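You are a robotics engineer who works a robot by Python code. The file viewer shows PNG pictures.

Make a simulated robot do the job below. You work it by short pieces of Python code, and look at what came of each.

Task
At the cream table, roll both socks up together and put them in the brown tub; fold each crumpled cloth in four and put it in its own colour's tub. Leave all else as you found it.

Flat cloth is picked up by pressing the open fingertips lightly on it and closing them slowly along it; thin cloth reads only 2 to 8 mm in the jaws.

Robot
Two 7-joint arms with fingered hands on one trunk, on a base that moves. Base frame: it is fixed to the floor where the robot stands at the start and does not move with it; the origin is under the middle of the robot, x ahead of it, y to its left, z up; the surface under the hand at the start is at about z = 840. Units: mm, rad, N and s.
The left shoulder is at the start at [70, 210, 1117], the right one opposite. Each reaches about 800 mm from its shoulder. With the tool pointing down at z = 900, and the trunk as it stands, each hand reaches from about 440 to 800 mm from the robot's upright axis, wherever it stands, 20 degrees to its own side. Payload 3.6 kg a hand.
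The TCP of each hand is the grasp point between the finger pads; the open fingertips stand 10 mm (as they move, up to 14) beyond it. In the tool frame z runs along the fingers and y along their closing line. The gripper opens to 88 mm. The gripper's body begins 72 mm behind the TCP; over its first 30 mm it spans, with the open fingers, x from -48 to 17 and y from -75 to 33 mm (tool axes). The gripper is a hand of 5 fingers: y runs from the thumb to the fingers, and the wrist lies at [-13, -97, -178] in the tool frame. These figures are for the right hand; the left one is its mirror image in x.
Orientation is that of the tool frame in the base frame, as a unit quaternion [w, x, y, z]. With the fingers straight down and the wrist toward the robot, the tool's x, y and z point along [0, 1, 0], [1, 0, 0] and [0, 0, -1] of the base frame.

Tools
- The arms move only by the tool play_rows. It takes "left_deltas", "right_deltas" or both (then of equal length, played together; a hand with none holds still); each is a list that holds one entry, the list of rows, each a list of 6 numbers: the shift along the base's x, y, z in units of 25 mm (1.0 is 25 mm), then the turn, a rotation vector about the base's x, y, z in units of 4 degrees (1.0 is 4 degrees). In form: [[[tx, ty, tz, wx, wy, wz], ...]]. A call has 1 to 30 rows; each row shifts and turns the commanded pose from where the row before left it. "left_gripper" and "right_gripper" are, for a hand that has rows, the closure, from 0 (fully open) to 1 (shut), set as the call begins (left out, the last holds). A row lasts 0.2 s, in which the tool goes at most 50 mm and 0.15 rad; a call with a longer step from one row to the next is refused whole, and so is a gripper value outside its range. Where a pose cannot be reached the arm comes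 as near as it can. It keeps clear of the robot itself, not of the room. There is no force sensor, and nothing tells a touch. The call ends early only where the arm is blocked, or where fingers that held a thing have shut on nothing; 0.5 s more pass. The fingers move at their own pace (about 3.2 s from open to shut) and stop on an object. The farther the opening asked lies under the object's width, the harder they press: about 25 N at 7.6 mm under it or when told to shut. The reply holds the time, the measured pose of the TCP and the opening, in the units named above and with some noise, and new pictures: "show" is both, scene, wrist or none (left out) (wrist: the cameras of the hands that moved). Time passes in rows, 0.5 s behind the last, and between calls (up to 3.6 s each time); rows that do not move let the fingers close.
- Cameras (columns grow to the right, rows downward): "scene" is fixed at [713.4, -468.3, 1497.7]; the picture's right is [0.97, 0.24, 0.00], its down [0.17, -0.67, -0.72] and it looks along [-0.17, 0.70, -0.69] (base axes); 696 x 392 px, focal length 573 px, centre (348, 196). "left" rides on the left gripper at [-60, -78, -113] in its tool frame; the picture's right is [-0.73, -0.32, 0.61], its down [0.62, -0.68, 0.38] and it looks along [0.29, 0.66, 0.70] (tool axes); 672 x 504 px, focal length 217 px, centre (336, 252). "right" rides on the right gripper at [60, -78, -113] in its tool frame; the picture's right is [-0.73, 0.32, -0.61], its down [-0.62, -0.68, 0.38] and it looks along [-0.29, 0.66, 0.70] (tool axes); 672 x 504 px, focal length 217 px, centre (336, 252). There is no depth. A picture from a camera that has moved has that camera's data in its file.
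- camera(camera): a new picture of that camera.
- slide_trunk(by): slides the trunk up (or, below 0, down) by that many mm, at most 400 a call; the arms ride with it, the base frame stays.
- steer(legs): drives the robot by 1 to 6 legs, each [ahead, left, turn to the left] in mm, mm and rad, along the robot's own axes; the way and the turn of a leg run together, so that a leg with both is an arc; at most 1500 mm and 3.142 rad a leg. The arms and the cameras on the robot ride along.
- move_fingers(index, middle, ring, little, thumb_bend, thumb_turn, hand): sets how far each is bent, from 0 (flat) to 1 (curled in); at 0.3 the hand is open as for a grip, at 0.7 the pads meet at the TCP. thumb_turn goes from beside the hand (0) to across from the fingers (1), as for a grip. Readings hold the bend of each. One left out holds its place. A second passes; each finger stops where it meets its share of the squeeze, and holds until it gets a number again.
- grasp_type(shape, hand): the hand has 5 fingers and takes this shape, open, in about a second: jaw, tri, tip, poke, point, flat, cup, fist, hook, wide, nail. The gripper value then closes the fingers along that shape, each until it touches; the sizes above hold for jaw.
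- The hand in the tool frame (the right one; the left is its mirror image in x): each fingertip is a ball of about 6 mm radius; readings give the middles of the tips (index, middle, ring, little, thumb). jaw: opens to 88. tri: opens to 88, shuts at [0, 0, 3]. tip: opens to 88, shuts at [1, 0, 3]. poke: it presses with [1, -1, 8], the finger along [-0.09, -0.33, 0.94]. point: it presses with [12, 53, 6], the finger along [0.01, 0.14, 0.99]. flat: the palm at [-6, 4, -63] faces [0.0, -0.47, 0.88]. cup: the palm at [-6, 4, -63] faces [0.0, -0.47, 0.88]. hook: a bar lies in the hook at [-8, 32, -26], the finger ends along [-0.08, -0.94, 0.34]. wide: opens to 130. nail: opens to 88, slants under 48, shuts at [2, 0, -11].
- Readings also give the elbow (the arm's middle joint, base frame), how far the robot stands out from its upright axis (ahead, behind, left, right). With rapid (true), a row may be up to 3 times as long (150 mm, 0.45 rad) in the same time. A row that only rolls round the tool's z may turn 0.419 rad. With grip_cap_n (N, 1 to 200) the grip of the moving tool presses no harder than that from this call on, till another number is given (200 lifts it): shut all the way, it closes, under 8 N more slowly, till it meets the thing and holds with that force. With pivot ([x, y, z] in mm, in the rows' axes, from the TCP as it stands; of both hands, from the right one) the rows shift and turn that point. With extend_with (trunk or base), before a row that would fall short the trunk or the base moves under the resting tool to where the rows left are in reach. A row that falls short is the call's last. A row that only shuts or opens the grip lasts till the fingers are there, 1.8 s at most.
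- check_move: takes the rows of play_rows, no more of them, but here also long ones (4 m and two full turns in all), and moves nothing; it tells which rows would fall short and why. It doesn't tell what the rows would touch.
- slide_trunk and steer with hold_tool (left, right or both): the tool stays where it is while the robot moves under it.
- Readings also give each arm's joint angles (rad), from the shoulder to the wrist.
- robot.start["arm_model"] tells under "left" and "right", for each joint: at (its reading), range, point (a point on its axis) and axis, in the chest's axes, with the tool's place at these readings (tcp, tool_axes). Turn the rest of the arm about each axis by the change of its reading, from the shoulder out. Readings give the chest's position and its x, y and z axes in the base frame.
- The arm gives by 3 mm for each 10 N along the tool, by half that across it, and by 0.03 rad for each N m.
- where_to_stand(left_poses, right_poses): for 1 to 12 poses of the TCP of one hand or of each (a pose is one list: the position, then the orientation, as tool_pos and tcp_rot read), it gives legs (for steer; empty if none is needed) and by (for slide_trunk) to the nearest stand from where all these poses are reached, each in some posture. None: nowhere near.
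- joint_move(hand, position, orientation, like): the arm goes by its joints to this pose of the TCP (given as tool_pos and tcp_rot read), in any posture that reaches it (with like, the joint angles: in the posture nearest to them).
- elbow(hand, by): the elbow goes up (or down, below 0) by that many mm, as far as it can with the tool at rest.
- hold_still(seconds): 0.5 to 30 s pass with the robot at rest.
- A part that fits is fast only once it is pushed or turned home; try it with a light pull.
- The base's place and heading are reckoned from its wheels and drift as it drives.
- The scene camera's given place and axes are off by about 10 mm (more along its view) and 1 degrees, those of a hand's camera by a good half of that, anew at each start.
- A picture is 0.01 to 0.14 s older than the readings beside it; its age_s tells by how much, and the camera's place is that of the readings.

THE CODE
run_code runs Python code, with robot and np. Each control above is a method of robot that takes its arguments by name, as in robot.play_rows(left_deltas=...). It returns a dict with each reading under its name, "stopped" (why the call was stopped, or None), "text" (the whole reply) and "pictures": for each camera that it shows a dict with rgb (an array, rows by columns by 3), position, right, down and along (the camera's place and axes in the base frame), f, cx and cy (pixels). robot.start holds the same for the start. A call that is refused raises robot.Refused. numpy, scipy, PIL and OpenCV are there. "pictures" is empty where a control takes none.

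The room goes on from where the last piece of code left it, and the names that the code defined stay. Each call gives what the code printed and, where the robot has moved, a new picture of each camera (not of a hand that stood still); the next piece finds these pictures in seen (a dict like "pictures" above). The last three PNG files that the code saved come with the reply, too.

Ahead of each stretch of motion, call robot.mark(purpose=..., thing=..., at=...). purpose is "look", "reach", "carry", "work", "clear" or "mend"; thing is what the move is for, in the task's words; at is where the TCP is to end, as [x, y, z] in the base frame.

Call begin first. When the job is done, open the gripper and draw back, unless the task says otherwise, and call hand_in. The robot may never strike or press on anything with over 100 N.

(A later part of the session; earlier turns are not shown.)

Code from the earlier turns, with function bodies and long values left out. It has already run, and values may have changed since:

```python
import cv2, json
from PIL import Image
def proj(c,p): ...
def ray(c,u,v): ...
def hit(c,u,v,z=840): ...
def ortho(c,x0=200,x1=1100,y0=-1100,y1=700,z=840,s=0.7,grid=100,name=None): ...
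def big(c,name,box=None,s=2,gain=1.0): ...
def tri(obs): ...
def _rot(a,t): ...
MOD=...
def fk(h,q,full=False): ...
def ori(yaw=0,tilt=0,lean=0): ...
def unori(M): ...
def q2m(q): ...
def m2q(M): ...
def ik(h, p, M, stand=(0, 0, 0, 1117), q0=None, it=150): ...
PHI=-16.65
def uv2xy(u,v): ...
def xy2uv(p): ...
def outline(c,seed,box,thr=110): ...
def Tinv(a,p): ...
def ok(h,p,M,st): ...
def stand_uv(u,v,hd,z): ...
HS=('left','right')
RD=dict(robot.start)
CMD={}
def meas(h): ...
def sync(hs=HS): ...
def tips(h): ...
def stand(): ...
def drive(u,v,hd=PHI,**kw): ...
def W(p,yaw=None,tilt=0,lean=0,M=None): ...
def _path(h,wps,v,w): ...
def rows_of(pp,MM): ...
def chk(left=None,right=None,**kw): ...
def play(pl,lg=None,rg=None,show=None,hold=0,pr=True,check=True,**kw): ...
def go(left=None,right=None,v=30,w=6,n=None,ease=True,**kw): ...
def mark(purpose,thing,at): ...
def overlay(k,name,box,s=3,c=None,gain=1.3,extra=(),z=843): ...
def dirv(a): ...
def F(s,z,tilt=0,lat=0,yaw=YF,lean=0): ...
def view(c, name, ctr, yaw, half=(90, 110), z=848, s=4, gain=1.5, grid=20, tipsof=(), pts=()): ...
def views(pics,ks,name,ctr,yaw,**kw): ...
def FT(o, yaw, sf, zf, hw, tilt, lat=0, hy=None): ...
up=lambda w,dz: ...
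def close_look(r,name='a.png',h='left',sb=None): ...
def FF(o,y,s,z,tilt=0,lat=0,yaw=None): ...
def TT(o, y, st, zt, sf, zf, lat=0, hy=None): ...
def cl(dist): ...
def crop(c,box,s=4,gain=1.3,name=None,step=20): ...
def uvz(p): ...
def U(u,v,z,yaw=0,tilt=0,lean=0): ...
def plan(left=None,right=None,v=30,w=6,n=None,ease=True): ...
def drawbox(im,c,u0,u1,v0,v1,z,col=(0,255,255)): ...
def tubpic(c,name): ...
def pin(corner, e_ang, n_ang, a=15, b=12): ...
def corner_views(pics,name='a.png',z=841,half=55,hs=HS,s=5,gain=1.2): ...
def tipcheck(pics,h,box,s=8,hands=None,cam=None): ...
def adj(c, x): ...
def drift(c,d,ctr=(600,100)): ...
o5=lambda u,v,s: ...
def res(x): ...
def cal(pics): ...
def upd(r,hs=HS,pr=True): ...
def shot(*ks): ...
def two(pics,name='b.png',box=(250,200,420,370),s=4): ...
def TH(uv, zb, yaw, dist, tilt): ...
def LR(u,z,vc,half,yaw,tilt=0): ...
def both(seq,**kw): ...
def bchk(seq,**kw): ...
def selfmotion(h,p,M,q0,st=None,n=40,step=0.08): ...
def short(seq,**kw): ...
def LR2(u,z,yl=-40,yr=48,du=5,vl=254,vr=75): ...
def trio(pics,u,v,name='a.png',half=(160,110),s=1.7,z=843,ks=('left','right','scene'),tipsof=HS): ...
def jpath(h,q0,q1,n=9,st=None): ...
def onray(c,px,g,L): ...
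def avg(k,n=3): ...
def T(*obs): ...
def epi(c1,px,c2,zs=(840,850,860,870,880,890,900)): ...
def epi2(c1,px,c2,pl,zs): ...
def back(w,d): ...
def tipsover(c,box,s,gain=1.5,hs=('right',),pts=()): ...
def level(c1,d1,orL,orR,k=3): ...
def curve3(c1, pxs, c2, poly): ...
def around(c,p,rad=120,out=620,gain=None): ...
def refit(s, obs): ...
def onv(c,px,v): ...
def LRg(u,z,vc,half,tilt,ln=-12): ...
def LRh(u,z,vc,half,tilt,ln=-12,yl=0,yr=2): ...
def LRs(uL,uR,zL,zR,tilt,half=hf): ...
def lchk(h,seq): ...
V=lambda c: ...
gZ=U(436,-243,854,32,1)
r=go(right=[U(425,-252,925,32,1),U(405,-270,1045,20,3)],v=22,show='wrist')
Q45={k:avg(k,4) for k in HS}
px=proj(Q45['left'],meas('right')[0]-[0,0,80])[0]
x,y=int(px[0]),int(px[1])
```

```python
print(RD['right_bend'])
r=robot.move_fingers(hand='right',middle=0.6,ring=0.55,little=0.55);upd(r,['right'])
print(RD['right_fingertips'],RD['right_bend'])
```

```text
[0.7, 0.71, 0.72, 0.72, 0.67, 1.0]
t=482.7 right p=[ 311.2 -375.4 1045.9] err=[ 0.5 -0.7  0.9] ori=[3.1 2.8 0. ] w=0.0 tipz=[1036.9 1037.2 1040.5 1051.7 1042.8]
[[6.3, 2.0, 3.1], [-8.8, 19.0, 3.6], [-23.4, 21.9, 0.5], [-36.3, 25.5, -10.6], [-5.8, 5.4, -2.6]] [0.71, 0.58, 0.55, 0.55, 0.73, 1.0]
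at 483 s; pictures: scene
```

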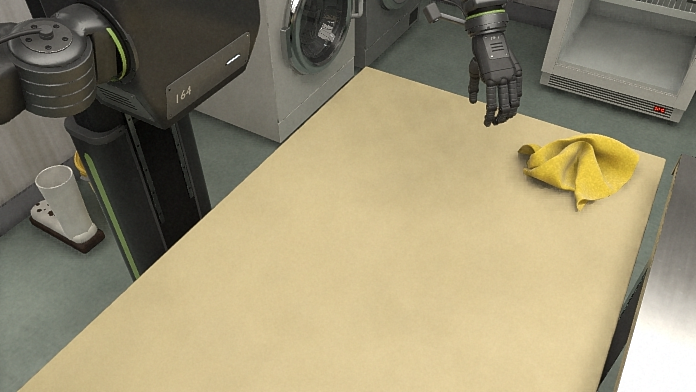

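```python
Q46={'right':avg('right',4)}
crop(Q46['right'],(170,220,420,450),4,1.7,name='a.png');
```

```text
at 485 s; pictures: a.png
```

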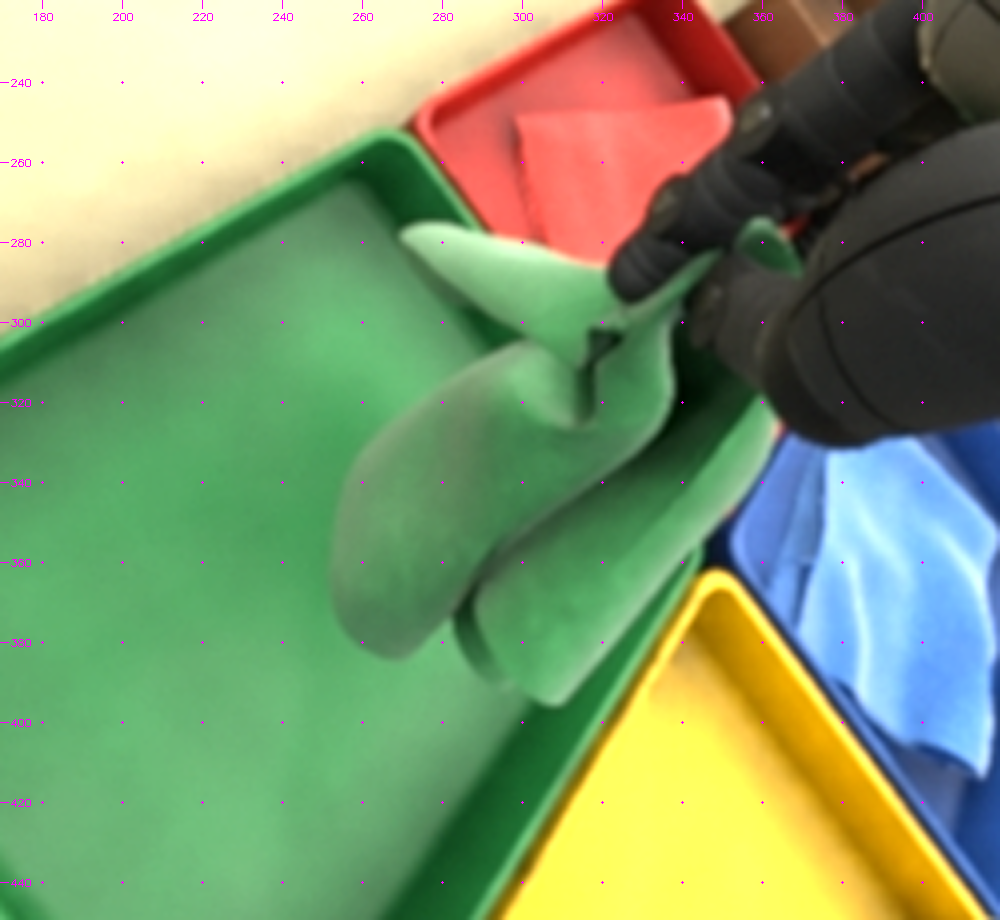

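```python
import inspect
N1=shot('scene','left','right')
Image.fromarray(cv2.resize(N1['scene']['rgb'],None,fx=2,fy=2,interpolation=cv2.INTER_CUBIC)).save('a.png')
Image.fromarray(cv2.resize(np.clip(N1['right']['rgb']*1.3,0,255).astype('u1'),None,fx=2,fy=2,interpolation=cv2.INTER_CUBIC)).save('b.png')
Image.fromarray(cv2.resize(np.clip(N1['left']['rgb']*1.5,0,255).astype('u1'),None,fx=2,fy=2,interpolation=cv2.INTER_CUBIC)).save('c.png')
print(RD['right_fingertips'], uvz(CMD['right'][0]), uvz(CMD['left'][0]))
```

```text
[[6.3, 2.0, 3.1], [-8.8, 19.0, 3.6], [-23.4, 21.9, 0.5], [-36.3, 25.5, -10.6], [-5.8, 5.4, -2.6]] [ 405. -270. 1045.] [600. 530. 955.]
at 485 s; pictures: a.png, b.png, c.png
```

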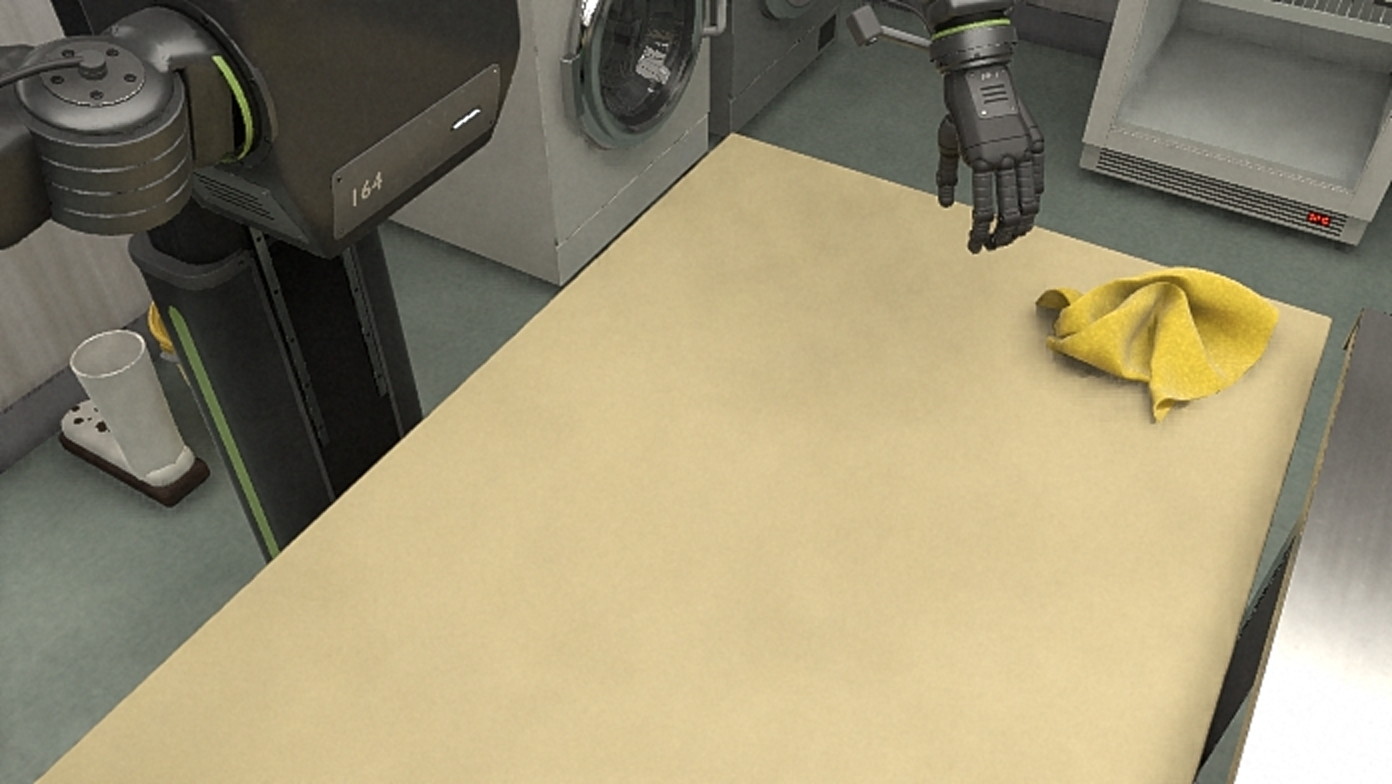

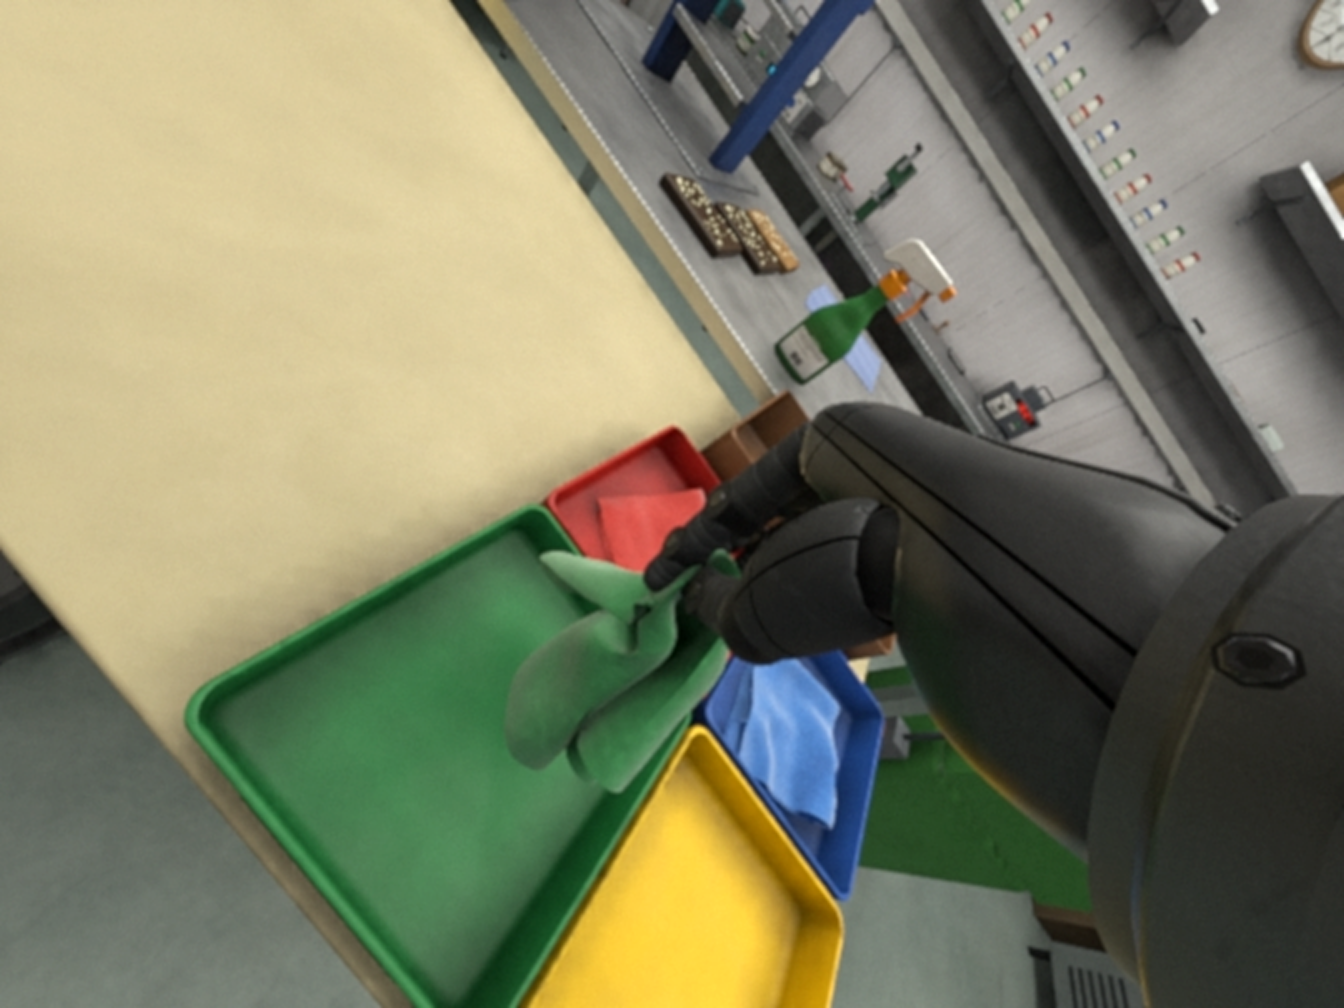

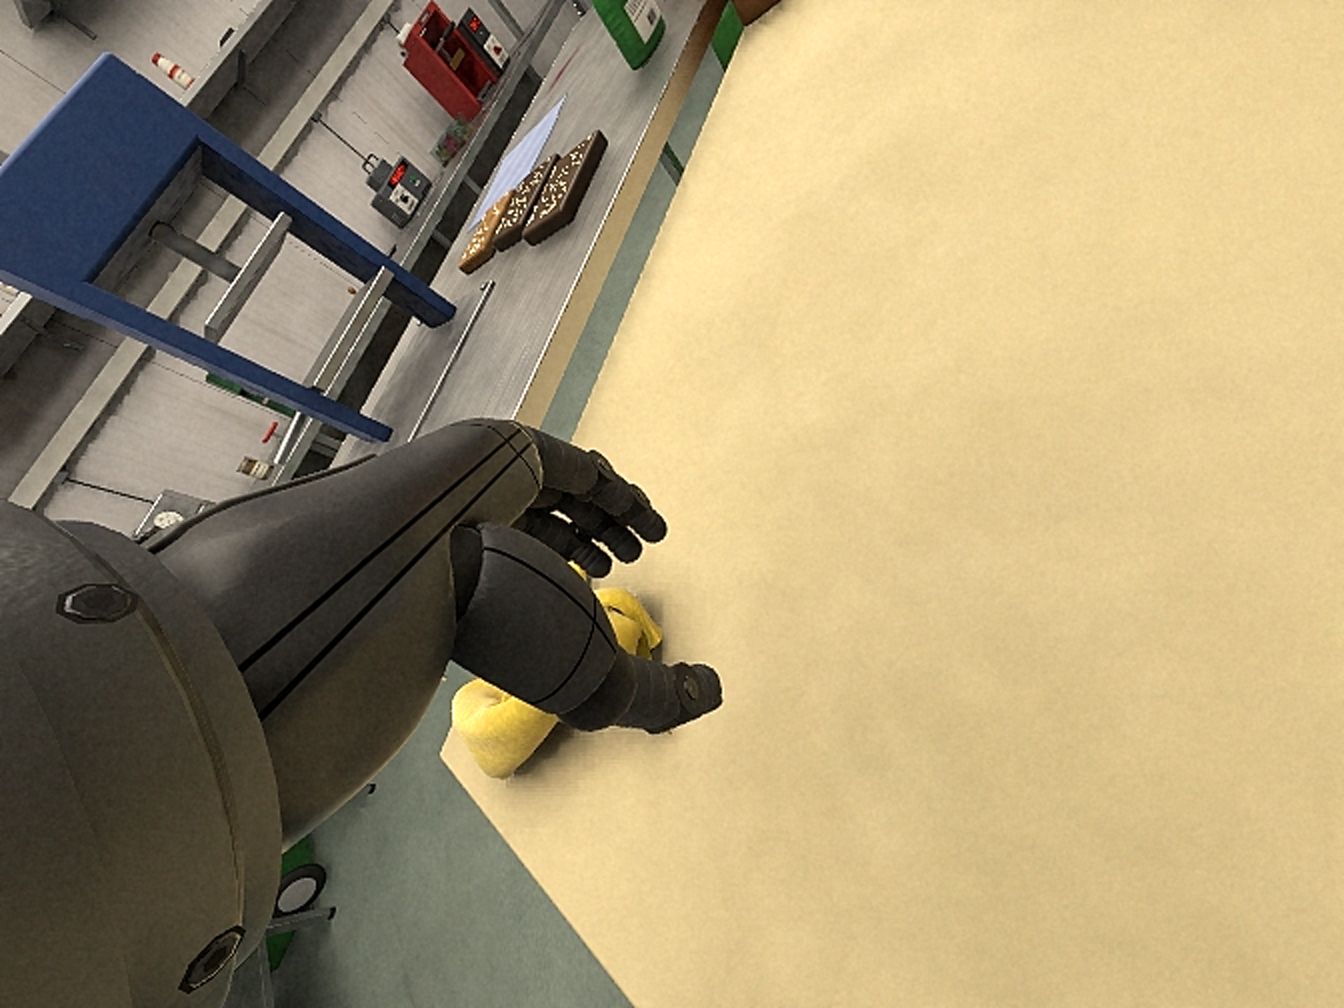

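```python
r1=U(470,-80,1100,20,0); r2=U(590,200,1160,20,0)
l2=U(600,410,1000,-10,0,-66)
chk(left=[l2],right=[r1,r2],v=24)
for h,w in (('left',l2),('right',r2)):
    q,e,m,j,el=ik(h,*w,stand=stand(),q0=RD[h+'_joints'] if h+'_joints' in RD else None);print(h,q.round(2),round(e,1),round(m,2),j,uvz(el))
print([k for k in RD])
```

```text
24 rows: every row is in reach
left fingertips at the last pose, as now bent (base frame): [[718.0, 203.0, 1003.0], [721.0, 208.0, 990.0], [725.0, 215.0, 979.0], [733.0, 227.0, 972.0], [663.0, 233.0, 998.0]]
right fingertips at the last pose, as now bent (base frame): [[624.0, 28.0, 1158.0], [643.0, 14.0, 1157.0], [647.0, 1.0, 1160.0], [649.0, -12.0, 1172.0], [628.0, 17.0, 1165.0]]
left [ 0.96  1.07 -1.02  2.01  1.75 -0.5   0.85] 0.0 0.5 4 [ 316.  789. 1032.]
right [ 2.42  0.78 -1.9   1.89  1.79 -1.19  0.77] 0.0 0.23 6 [ 337.  -83. 1291.]
['stopped', 'text', 'time', 'left_tool_pos', 'left_tcp_rot', 'left_width', 'left_shape', 'left_bend', 'left_fingertips', 'left_joint angles', 'left_elbow', 'right_tool_pos', 'right_tcp_rot', 'right_width', 'right_shape', 'right_bend', 'right_fingertips', 'right_joint angles', 'right_elbow', 'trunk travel left (down, up)', 'robot x, y, heading', 'stands out', 'chest position', 'chest axes', 'pictures', 'arm_model', "left joints allow a turn about the tool's z of", "right joints allow a turn about the tool's z of"]
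at 485 s; pictures: scene
```

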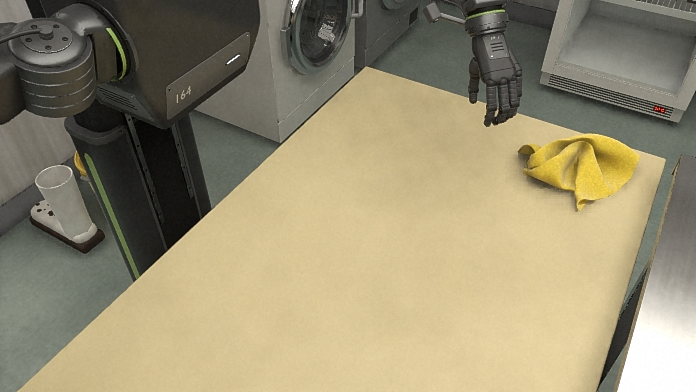

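```python
mark('mend','green cloth',r2[0])
r=go(left=[U(600,380,1000,-10,0,-66)],right=[r1,r2],v=24,lg=cl(50),hold=3)
N2=shot('scene','left','right')
pc=CMD['right'][0]-[0,0,90]
Image.fromarray(np.hstack([around(N2[k],pc,130,560) for k in ('scene','left','right')])).save('a.png')
print(RD['right_fingertips'])
```

```text
t=491.3 left p=[684.1 192.1 999.4] err=[ 0.4 -0.1 -0.6] ori=[-27.    0.  -65.8] w=37.6 tipz=[997.  984.2 972.  965.7 992.6]
t=491.3 right p=[ 622.7   21.7 1161.1] err=[ 0.1 -0.9  1.1] ori=[ 3.5 -0.1  0.2] w=0.0 tipz=[1152.  1150.6 1153.9 1165.5 1159.3]
[[6.3, 2.0, 3.1], [-8.4, 19.7, 4.4], [-22.7, 23.1, 1.1], [-36.3, 25.5, -10.6], [-6.6, 6.0, -4.2]]
at 491 s; pictures: scene, right, left, a.png
```

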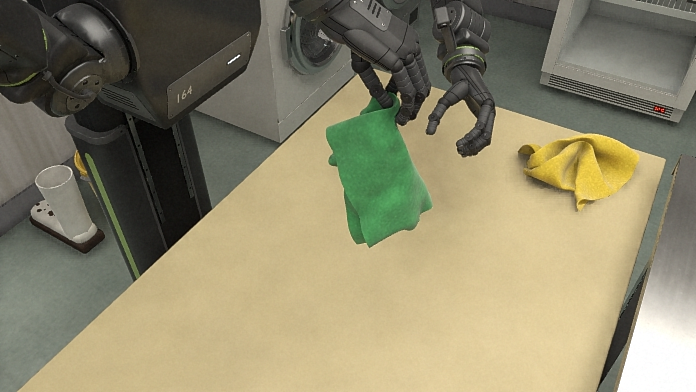

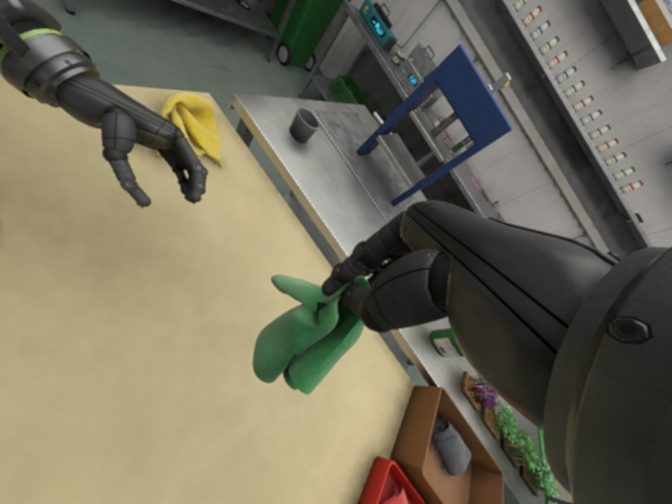

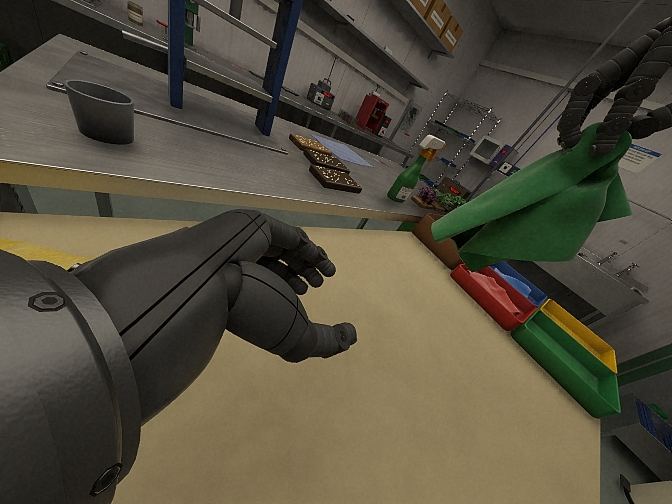

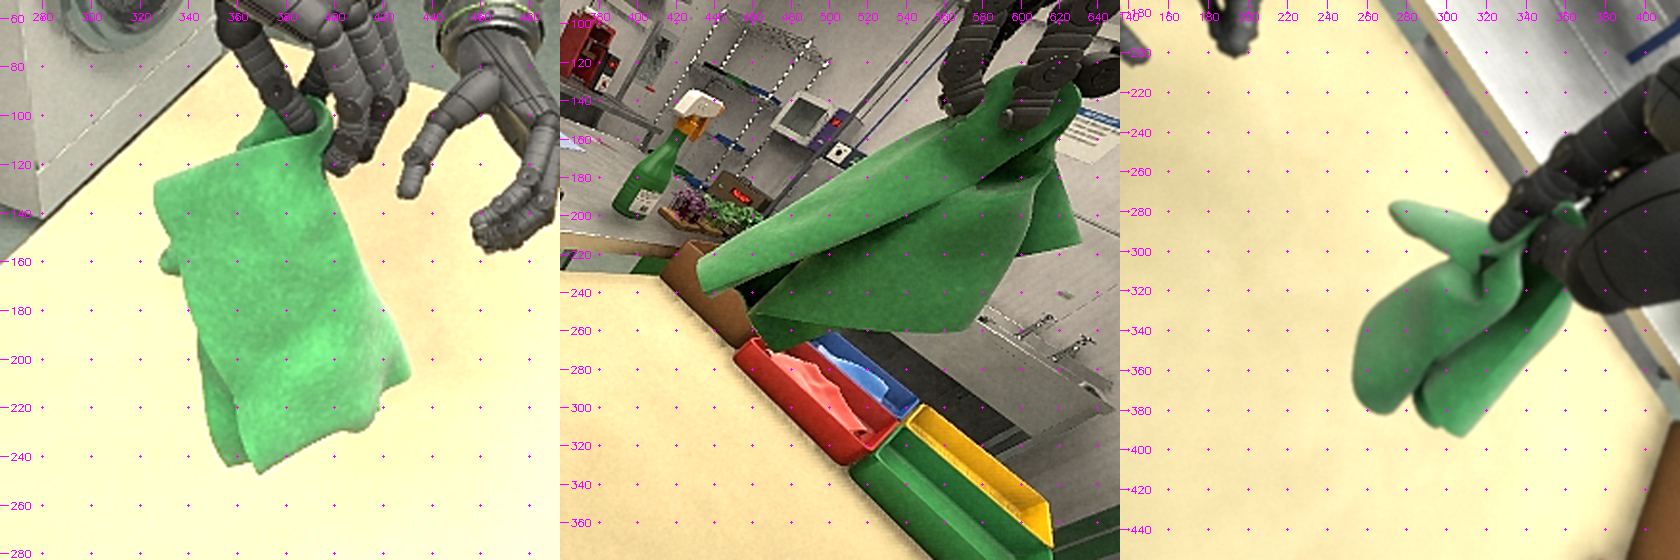

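```python
N3={k:avg(k,4) for k in ('scene','left','right')}
crop(N3['scene'],(310,80,450,260),s=6,gain=1.1,name='a.png',step=10)
crop(N3['left'],(410,100,660,290),s=5,gain=2.0,name='b.png',step=10)
crop(N3['right'],(240,255,390,405),s=6,gain=1.5,name='c.png',step=10)
```

```text
at 491 s; pictures: a.png, b.png, c.png
```

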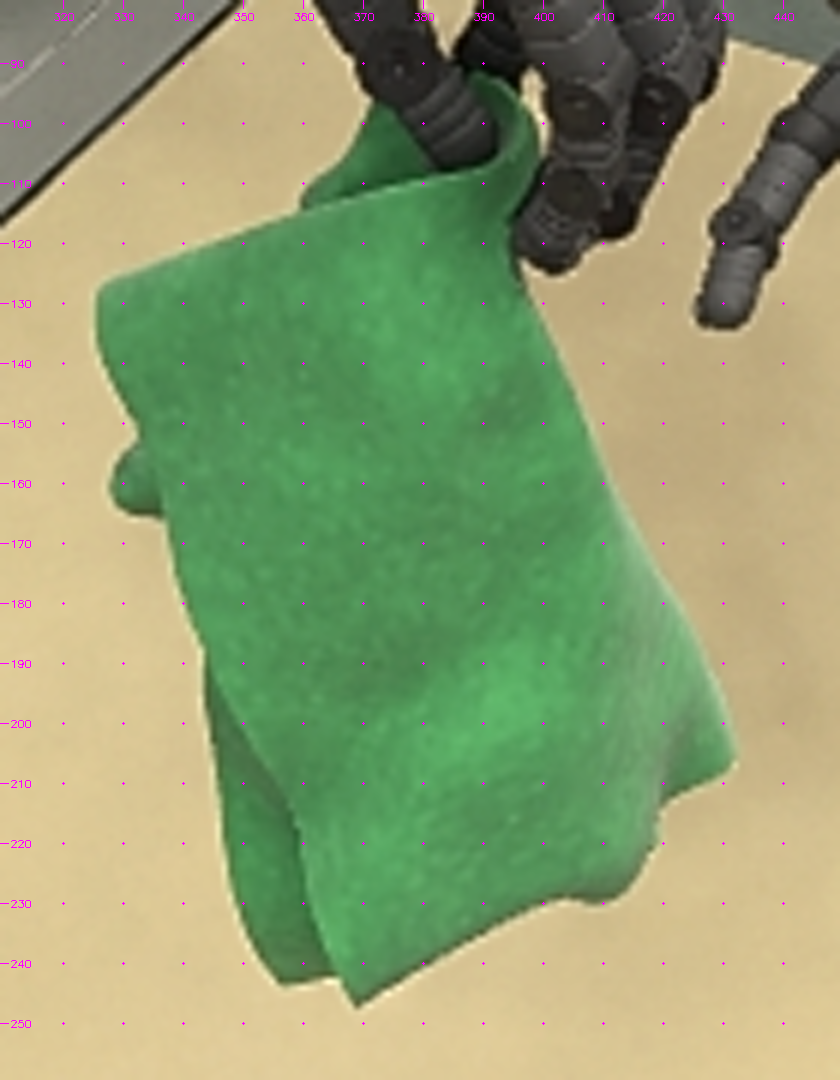

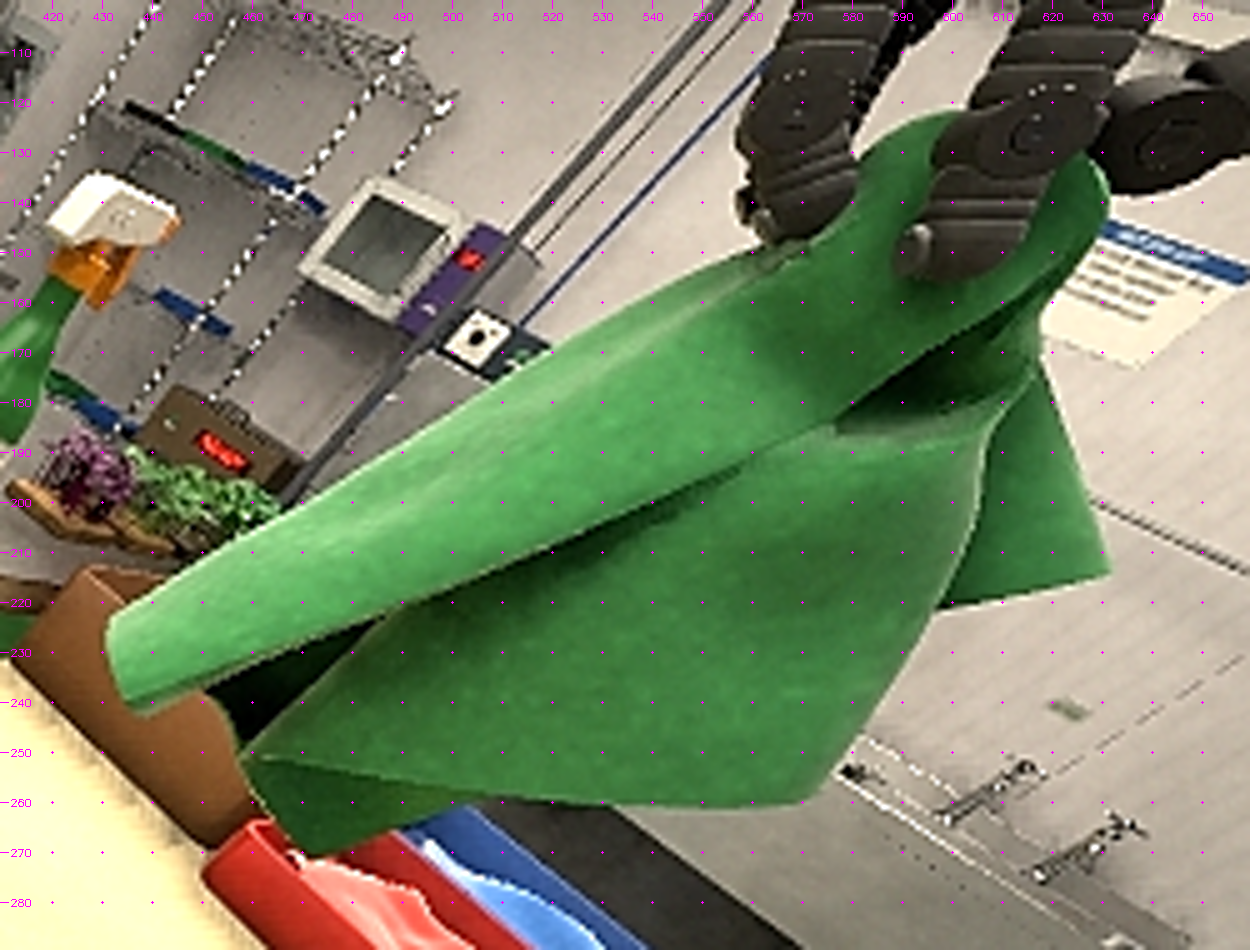

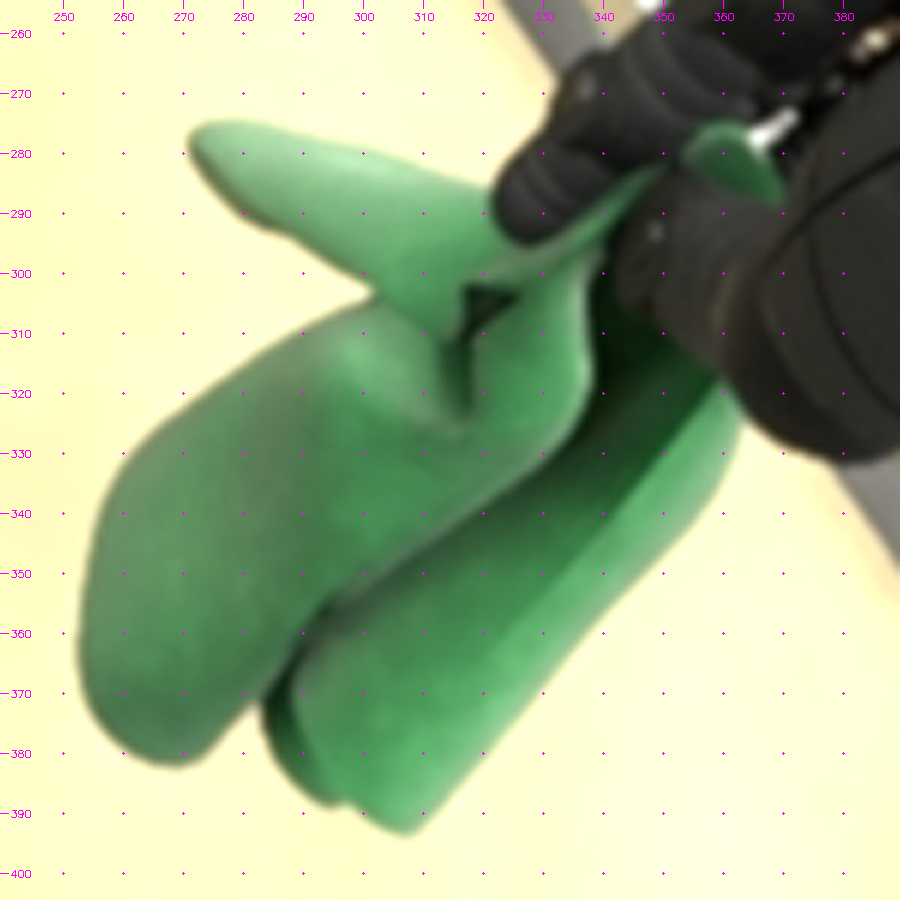

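```python
s,l,rr=N3['scene'],N3['left'],N3['right']
for a in [(369,247),(356,243),(432,206),(411,229),(326,128),(328,161)]:
    for b in [(473,270),(458,251),(432,226),(436,241),(631,214),(570,260)]:
        p,e=tri([(s,*a),(l,*b)])
        if max(np.abs(np.ravel(e)))<9: print(a,b,uvz(p),e,'right px',proj(rr,p)[0].round())
for h in HS:
    for p in tips(h): print(h,proj(s,p)[0].round(),proj(l,p)[0].round())
```

```text
(369, 247) (473, 270) [ 603.  145. 1003.] [[-6.2, -2.4], [-5.6, -3.0]] right px [288. 355.]
(369, 247) (458, 251) [ 621.  141. 1011.] [[5.9, 1.7], [4.7, 2.6]] right px [303. 346.]
(356, 243) (473, 270) [ 596.  142. 1004.] [[0.1, 0.1], [0.1, 0.1]] right px [286. 361.]
(432, 206) (432, 226) [ 652.  213. 1032.] [[-1.6, -0.1], [-1.2, -1.0]] right px [295. 282.]
(432, 206) (436, 241) [ 642.  219. 1023.] [[-8.1, -1.0], [-6.6, -5.0]] right px [284. 284.]
(411, 229) (432, 226) [ 655.  181. 1024.] [[8.1, 0.7], [5.6, 4.1]] right px [307. 302.]
(411, 229) (436, 241) [ 644.  186. 1013.] [[0.7, 0.1], [0.5, 0.3]] right px [296. 306.]
(326, 128) (631, 214) [ 545.  165. 1132.] [[0.2, 0.2], [0.6, -0.0]] right px [299. 391.]
(328, 161) (570, 260) [ 542.  171. 1081.] [[0.5, 0.4], [1.1, 0.2]] right px [258. 383.]
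left [459. 144.] [326. 268.]
left [460. 149.] [315. 278.]
left [462. 153.] [300. 287.]
left [468. 152.] [279. 291.]
left [431. 131.] [343. 331.]
right [384. 101.] [603. 146.]
right [400. 112.] [572. 139.]
right [401. 119.] [568. 136.]
right [403. 117.] [574. 124.]
right [387. 103.] [602. 136.]
at 491 s; pictures: none, as the robot has not moved
```

```python
qL,qR=RD['left_joint angles'],RD['right_joint angles']
print(np.round(qL,2),np.round(qR,2))
for (u,v,z) in [(600,200,1160),(600,120,1160),(640,150,1160),(560,100,1160),(620,150,1120)]:
    for y in (-30,-45,-60,-75):
        q,e,m,j,el=ik('right',*U(u,v,z,y,0),stand=stand(),q0=qR)
        d=np.radians(y-20);Rm=np.array([[np.cos(d),-np.sin(d)],[np.sin(d),np.cos(d)]]);b=np.array([u,v])+Rm@[22,-75]
        yl=62+(y-20)+90-12
        q2,e2,m2,j2,el2=ik('left',*U(*b,z-140,yl,0,-72),stand=stand(),q0=qL)
        print((u,v,z),y,'R',round(e,1),round(m,2),j,'| L yaw',yl,b.round(),round(e2,1),round(m2,2),j2,uvz(el2))
```

```text
[ 1.68  1.02 -1.89  2.01  2.18 -0.13  0.63] [-0.44  2.48  0.88  1.89  2.   -0.96  0.67]
(600, 200, 1160) -30 R 83.2 0.03 2 | L yaw 90 [557. 135.] 355.2 0.03 2 [226. 400. 845.]
(600, 200, 1160) -45 R 150.5 0.03 2 | L yaw 75 [541. 148.] 224.5 0.03 2 [209. 398. 843.]
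(600, 200, 1160) -60 R 218.2 0.03 2 | L yaw 60 [530. 165.] 100.9 0.03 2 [211. 397. 844.]
(600, 200, 1160) -75 R 286.0 0.03 2 | L yaw 45 [523. 185.] 3.4 0.03 2 [215. 398. 844.]
(600, 120, 1160) -30 R 1.2 0.03 2 | L yaw 90 [557.  55.] 481.5 0.03 2 [255. 400. 852.]
(600, 120, 1160) -45 R 54.7 0.03 2 | L yaw 75 [541.  68.] 347.3 0.03 2 [232. 398. 847.]
(600, 120, 1160) -60 R 121.4 0.03 2 | L yaw 60 [530.  85.] 209.9 0.03 2 [236. 397. 849.]
(600, 120, 1160) -75 R 189.4 0.03 2 | L yaw 45 [523. 105.] 76.6 0.03 2 [253. 397. 853.]
(640, 150, 1160) -30 R 40.4 0.03 2 | L yaw 90 [597.  85.] 427.2 0.03 2 [305. 403. 873.]
(640, 150, 1160) -45 R 110.1 0.03 2 | L yaw 75 [581.  98.] 292.0 0.03 2 [277. 399. 861.]
(640, 150, 1160) -60 R 179.9 0.03 2 | L yaw 60 [570. 115.] 154.3 0.03 2 [272. 398. 860.]
(640, 150, 1160) -75 R 249.7 0.03 2 | L yaw 45 [563. 135.] 28.1 0.03 2 [278. 398. 862.]
(560, 100, 1160) -30 R 0.0 0.06 2 | L yaw 90 [517.  35.] 520.2 0.03 2 [181. 398. 840.]
(560, 100, 1160) -45 R 24.1 0.03 2 | L yaw 75 [501.  48.] 384.5 0.03 2 [171. 396. 841.]
(560, 100, 1160) -60 R 88.0 0.03 2 | L yaw 60 [490.  65.] 248.7 0.03 2 [188. 395. 842.]
(560, 100, 1160) -75 R 153.3 0.03 2 | L yaw 45 [483.  85.] 116.3 0.03 2 [216. 395. 845.]
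(620, 150, 1120) -30 R 8.4 0.03 2 | L yaw 90 [577.  85.] 411.3 0.03 2 [266. 401. 856.]
(620, 150, 1120) -45 R 75.2 0.03 2 | L yaw 75 [561.  98.] 269.5 0.03 2 [241. 398. 849.]
(620, 150, 1120) -60 R 141.1 0.03 2 | L yaw 60 [550. 115.] 122.7 0.03 2 [242. 397. 850.]
(620, 150, 1120) -75 R 206.4 0.03 2 | L yaw 45 [543. 135.] 4.7 0.03 2 [237. 397. 849.]
at 491 s; pictures: none, as the robot has not moved
```

```python
print(MOD['left']['rng'].round(2).tolist(),MOD['right']['rng'].round(2).tolist(), uvz(np.array(RD['right_elbow'])),uvz(np.array(RD['left_elbow'])))
def bestik(h,w,seeds):
    out=[ik(h,*w,stand=stand(),q0=q0,it=80) for q0 in seeds];ok=[o for o in out if o[1]<2]
    return max(ok,key=lambda o:o[2]) if ok else min(out,key=lambda o:o[1])
sR=[qR,[2.42,.78,-1.9,1.89,1.79,-1.19,.77],[.8,1.2,-.8,1.8,1.8,-.8,0]];sL=[qL,[.96,1.07,-1.02,2,1.75,-.5,.85],[2.3,1,-1.8,1.6,2.2,-1,.5]]
for (u,v,z) in [(600,200,1160),(660,280,1120),(700,340,1100),(620,330,1100),(700,220,1100)]:
    for y in (20,0,-20):
        q,e,m,j,el=bestik('right',U(u,v,z,y,0),sR)
        d=np.radians(y-20);Rm=np.array([[np.cos(d),-np.sin(d)],[np.sin(d),np.cos(d)]]);b=np.array([u,v])+Rm@[27,-62]
        yl=62+(y-20)-90-15;txt=''
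        for ln in (45,60,75):
            q2,e2,m2,j2,el2=bestik('left',U(*b,z-138,yl,0,ln),sL);txt+=f' | ln{ln} e{e2:.0f} m{m2:.2f} j{j2}'
        print((u,v,z),y,'R',round(e,1),round(m,2),j,'| L yaw',yl,b.round(),txt)
```

```text
[[-1.15, 2.97], [-0.4, 2.57], [-2.57, 2.57], [0.03, 2.51], [-2.86, 2.86], [-1.41, 1.41], [-3.0, 3.0]] [[-1.15, 2.97], [-0.4, 2.57], [-2.57, 2.57], [0.03, 2.51], [-2.86, 2.86], [-1.41, 1.41], [-3.0, 3.0]] [ 301.  -61. 1341.] [ 348.  779. 1129.]
(600, 200, 1160) 20 R 0.0 0.24 6 | L yaw -43 [627. 138.]  | ln45 e10 m0.03 j2 | ln60 e78 m0.03 j2 | ln75 e152 m0.03 j2
(600, 200, 1160) 0 R 0.0 0.18 6 | L yaw -63 [604. 133.]  | ln45 e0 m0.19 j2 | ln60 e0 m0.09 j2 | ln75 e20 m0.03 j2
(600, 200, 1160) -20 R 0.0 0.13 6 | L yaw -83 [581. 135.]  | ln45 e0 m0.39 j2 | ln60 e0 m0.31 j6 | ln75 e0 m0.12 j6
(660, 280, 1120) 20 R 0.0 0.33 6 | L yaw -43 [687. 218.]  | ln45 e0 m0.23 j6 | ln60 e0 m0.11 j6 | ln75 e23 m0.03 j2
(660, 280, 1120) 0 R 0.0 0.26 6 | L yaw -63 [664. 213.]  | ln45 e0 m0.36 j6 | ln60 e0 m0.22 j6 | ln75 e0 m0.05 j6
(660, 280, 1120) -20 R 0.0 0.18 6 | L yaw -83 [641. 215.]  | ln45 e0 m0.53 j6 | ln60 e0 m0.40 j6 | ln75 e0 m0.26 j6
(700, 340, 1100) 20 R 0.0 0.34 6 | L yaw -43 [727. 278.]  | ln45 e0 m0.28 j6 | ln60 e0 m0.15 j6 | ln75 e1 m0.03 j6
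(700, 340, 1100) 0 R 0.0 0.27 6 | L yaw -63 [704. 273.]  | ln45 e0 m0.41 j6 | ln60 e0 m0.27 j6 | ln75 e0 m0.09 j6
(700, 340, 1100) -20 R 0.0 0.16 6 | L yaw -83 [681. 275.]  | ln45 e0 m0.63 j6 | ln60 e0 m0.53 j6 | ln75 e0 m0.46 j6
(620, 330, 1100) 20 R 0.0 0.35 6 | L yaw -43 [647. 268.]  | ln45 e0 m0.24 j6 | ln60 e0 m0.11 j6 | ln75 e25 m0.03 j2
(620, 330, 1100) 0 R 0.0 0.28 6 | L yaw -63 [624. 263.]  | ln45 e0 m0.32 j6 | ln60 e0 m0.17 j6 | ln75 e3 m0.03 j6
(620, 330, 1100) -20 R 0.0 0.19 6 | L yaw -83 [601. 265.]  | ln45 e0 m0.43 j4 | ln60 e0 m0.31 j6 | ln75 e0 m0.22 j6
(700, 220, 1100) 20 R 0.0 0.34 6 | L yaw -43 [727. 158.]  | ln45 e0 m0.05 j2 | ln60 e43 m0.03 j2 | ln75 e75 m0.03 j2
(700, 220, 1100) 0 R 0.0 0.28 6 | L yaw -63 [704. 153.]  | ln45 e0 m0.27 j2 | ln60 e0 m0.23 j2 | ln75 e0 m0.12 j6
(700, 220, 1100) -20 R 0.0 0.21 6 | L yaw -83 [681. 155.]  | ln45 e0 m0.45 j2 | ln60 e0 m0.45 j2 | ln75 e0 m0.39 j6
at 491 s; pictures: none, as the robot has not moved
```

```python
for a in [(271,277),(274,275),(275,285),(281,291),(288,294)]:
    for b in [(432,226),(433,233),(436,241),(445,240),(452,238)]:
        p,e=tri([(rr,*a),(l,*b)])
        if max(np.abs(np.ravel(e)))<4: print(a,b,uvz(p),e,'scene px',proj(s,p)[0].round())
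print(uvz(np.array(l['position'])),uvz(np.array(rr['position'])))
# visual hull from the three silhouettes
def gmask(c):
    im=c['rgb'].astype(float);return (im[...,1]>im[...,0]*1.18+2)&(im[...,1]>im[...,2]*1.08)
def dark(c): return (c['rgb'].max(-1)<75)
g=np.mgrid[520:690:2,90:280:2,985:1175:2].reshape(3,-1).T.astype(float)
Xw=np.c_[np.outer(g[:,0],dirv(PHI))+np.outer(g[:,1],dirv(PHI+90)),g[:,2]];keep=np.ones(len(g),bool)
for c in (s,l,rr):
    m=gmask(c)|(dark(c) if c is not s else False);px,d=proj(c,Xw);px=px.round().astype(int);ok=(px[:,0]>=0)&(px[:,0]<m.shape[1])&(px[:,1]>=0)&(px[:,1]<m.shape[0])
    k=np.zeros(len(g),bool);k[ok]=m[px[ok,1],px[ok,0]];keep&=k
hull=g[keep];ims=[]
for z in (1011,1021,1031,1041,1051,1061,1081,1101):
    im=np.full((340,380,3),255,'u1');h=hull[hull[:,2]==z]
    for x in range(520,691,20): cv2.line(im,(0,(690-x)*2),(380,(690-x)*2),(220,220,220));cv2.putText(im,str(x),(0,(690-x)*2),0,.35,(255,0,255))
    for y in range(100,281,20): cv2.line(im,((280-y)*2,0),((280-y)*2,340),(220,220,220));cv2.putText(im,str(y),((280-y)*2,10),0,.35,(255,0,255))
    for p in h: cv2.circle(im,(int((280-p[1])*2),int((690-p[0])*2)),2,(0,140,0),-1)
    cv2.putText(im,str(z),(300,330),0,.6,(0,0,0));ims.append(im)
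Image.fromarray(np.vstack([np.hstack(ims[:4]),np.hstack(ims[4:])])).save('a.png')
```

```text
(271, 277) (433, 233) [ 631.  236. 1033.] [[1.8, -1.8], [1.1, 2.5]] scene px [423. 188.]
(271, 277) (436, 241) [ 628.  235. 1030.] [[-1.1, 1.0], [-0.6, -1.4]] scene px [419. 189.]
(271, 277) (445, 240) [ 622.  235. 1038.] [[-1.8, 1.7], [-1.0, -2.4]] scene px [415. 182.]
(271, 277) (452, 238) [ 619.  234. 1044.] [[-2.0, 1.9], [-1.1, -2.7]] scene px [413. 177.]
(274, 275) (433, 233) [ 634.  235. 1033.] [[0.6, -0.6], [0.3, 0.8]] scene px [424. 188.]
(274, 275) (436, 241) [ 630.  235. 1031.] [[-2.4, 2.2], [-1.2, -3.2]] scene px [421. 189.]
(275, 285) (433, 233) [ 634.  226. 1029.] [[2.9, -3.0], [1.8, 3.9]] scene px [420. 196.]
(275, 285) (436, 241) [ 630.  225. 1026.] [[0.0, -0.0], [0.0, 0.0]] scene px [417. 197.]
(275, 285) (445, 240) [ 624.  225. 1034.] [[-0.8, 0.7], [-0.4, -1.0]] scene px [413. 190.]
(275, 285) (452, 238) [ 620.  225. 1041.] [[-1.0, 0.9], [-0.5, -1.3]] scene px [410. 185.]
(281, 291) (433, 233) [ 638.  215. 1025.] [[2.9, -3.1], [1.8, 3.9]] scene px [419. 205.]
(281, 291) (436, 241) [ 634.  214. 1022.] [[0.0, -0.0], [0.0, 0.1]] scene px [416. 206.]
(281, 291) (445, 240) [ 628.  214. 1031.] [[-0.7, 0.7], [-0.4, -1.0]] scene px [412. 198.]
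(281, 291) (452, 238) [ 624.  215. 1038.] [[-0.9, 0.9], [-0.5, -1.2]] scene px [409. 193.]
(288, 294) (433, 233) [ 643.  206. 1023.] [[2.0, -2.2], [1.2, 2.7]] scene px [420. 212.]
(288, 294) (436, 241) [ 639.  205. 1020.] [[-0.9, 0.9], [-0.5, -1.2]] scene px [416. 213.]
(288, 294) (445, 240) [ 632.  206. 1029.] [[-1.7, 1.7], [-0.9, -2.2]] scene px [412. 205.]
(288, 294) (452, 238) [ 628.  207. 1036.] [[-1.9, 1.9], [-1.0, -2.5]] scene px [409. 199.]
[ 538.  469. 1106.] [ 498.  230. 1271.]
at 491 s; pictures: a.png
```

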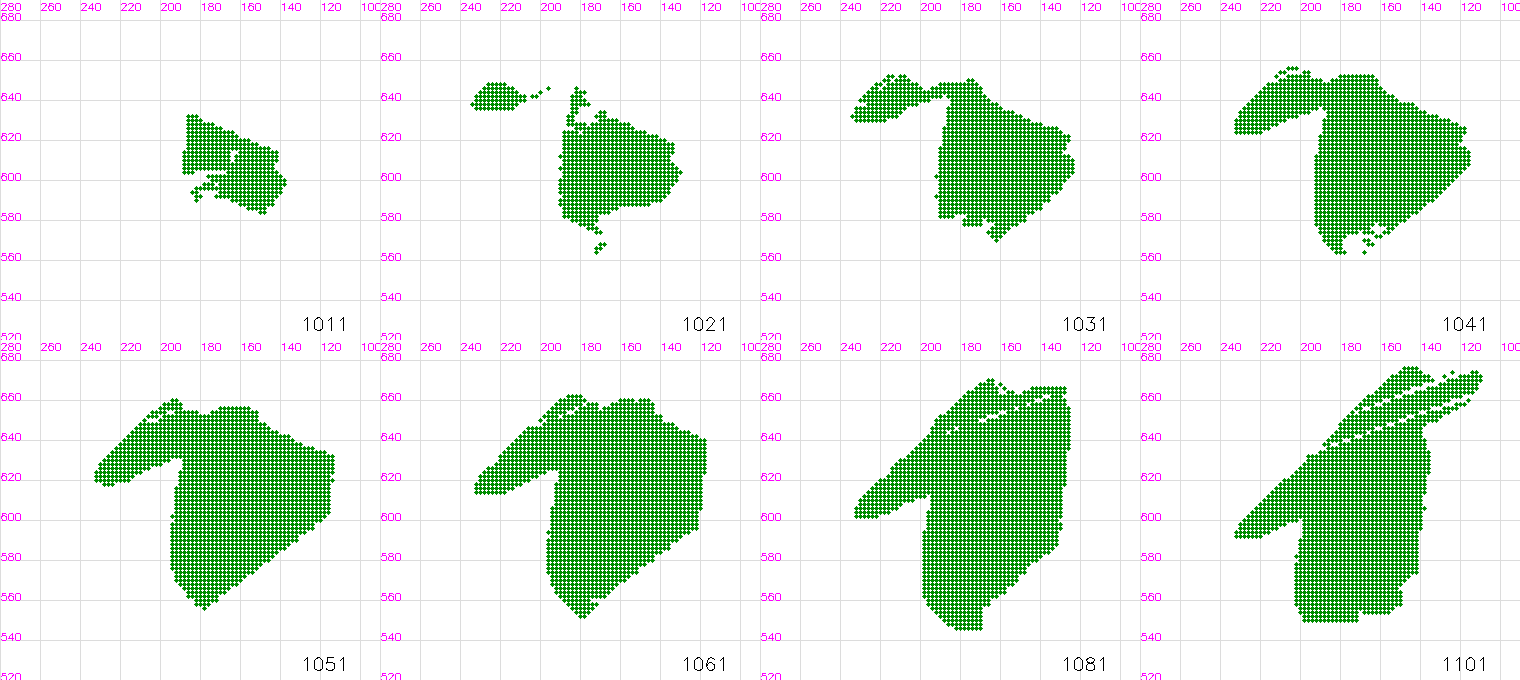

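```python
g=U(635,217,1043,10,14,-68)
print('axes',[ (round(np.degrees(np.arctan2(*xy2uv(g[1][:,i])[::-1]))), round(np.degrees(np.arcsin(g[1][2,i])))) for i in range(3)])
pre=back(g,55)
chk(left=[pre,g],v=24)
```

```text
axes [(69, -64), (10, 14), (-74, -21)]
10 rows: every row is in reach
left fingertips at the last pose, as now bent (base frame): [[694.0, 18.0, 1052.0], [697.0, 23.0, 1040.0], [702.0, 30.0, 1028.0], [705.0, 44.0, 1021.0], [647.0, 26.0, 1036.0]]
at 491 s; pictures: scene
```

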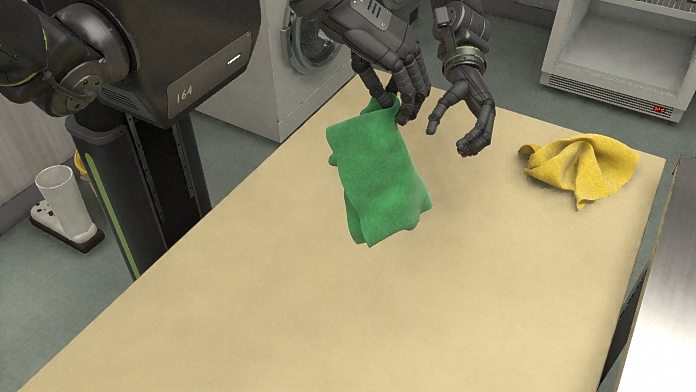

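```python
mark('reach','green cloth',g[0])
r=go(left=[pre,g],v=22,hold=2)
N4=shot('scene','left','right')
pc=g[0]
Image.fromarray(np.hstack([around(N4[k],pc,70,560,gain=gn) for k,gn in (('scene',1.2),('left',2.0),('right',1.5))])).save('a.png')
```

```text
t=495.1 left p=[ 670.9   25.  1042.7] err=[ 0.3 -1.  -0.3] ori=[ -6.9  13.8 -67.8] w=37.6 tipz=[1046.3 1033.7 1021.7 1015.4 1030.1]
at 495 s; pictures: scene, left, a.png
```

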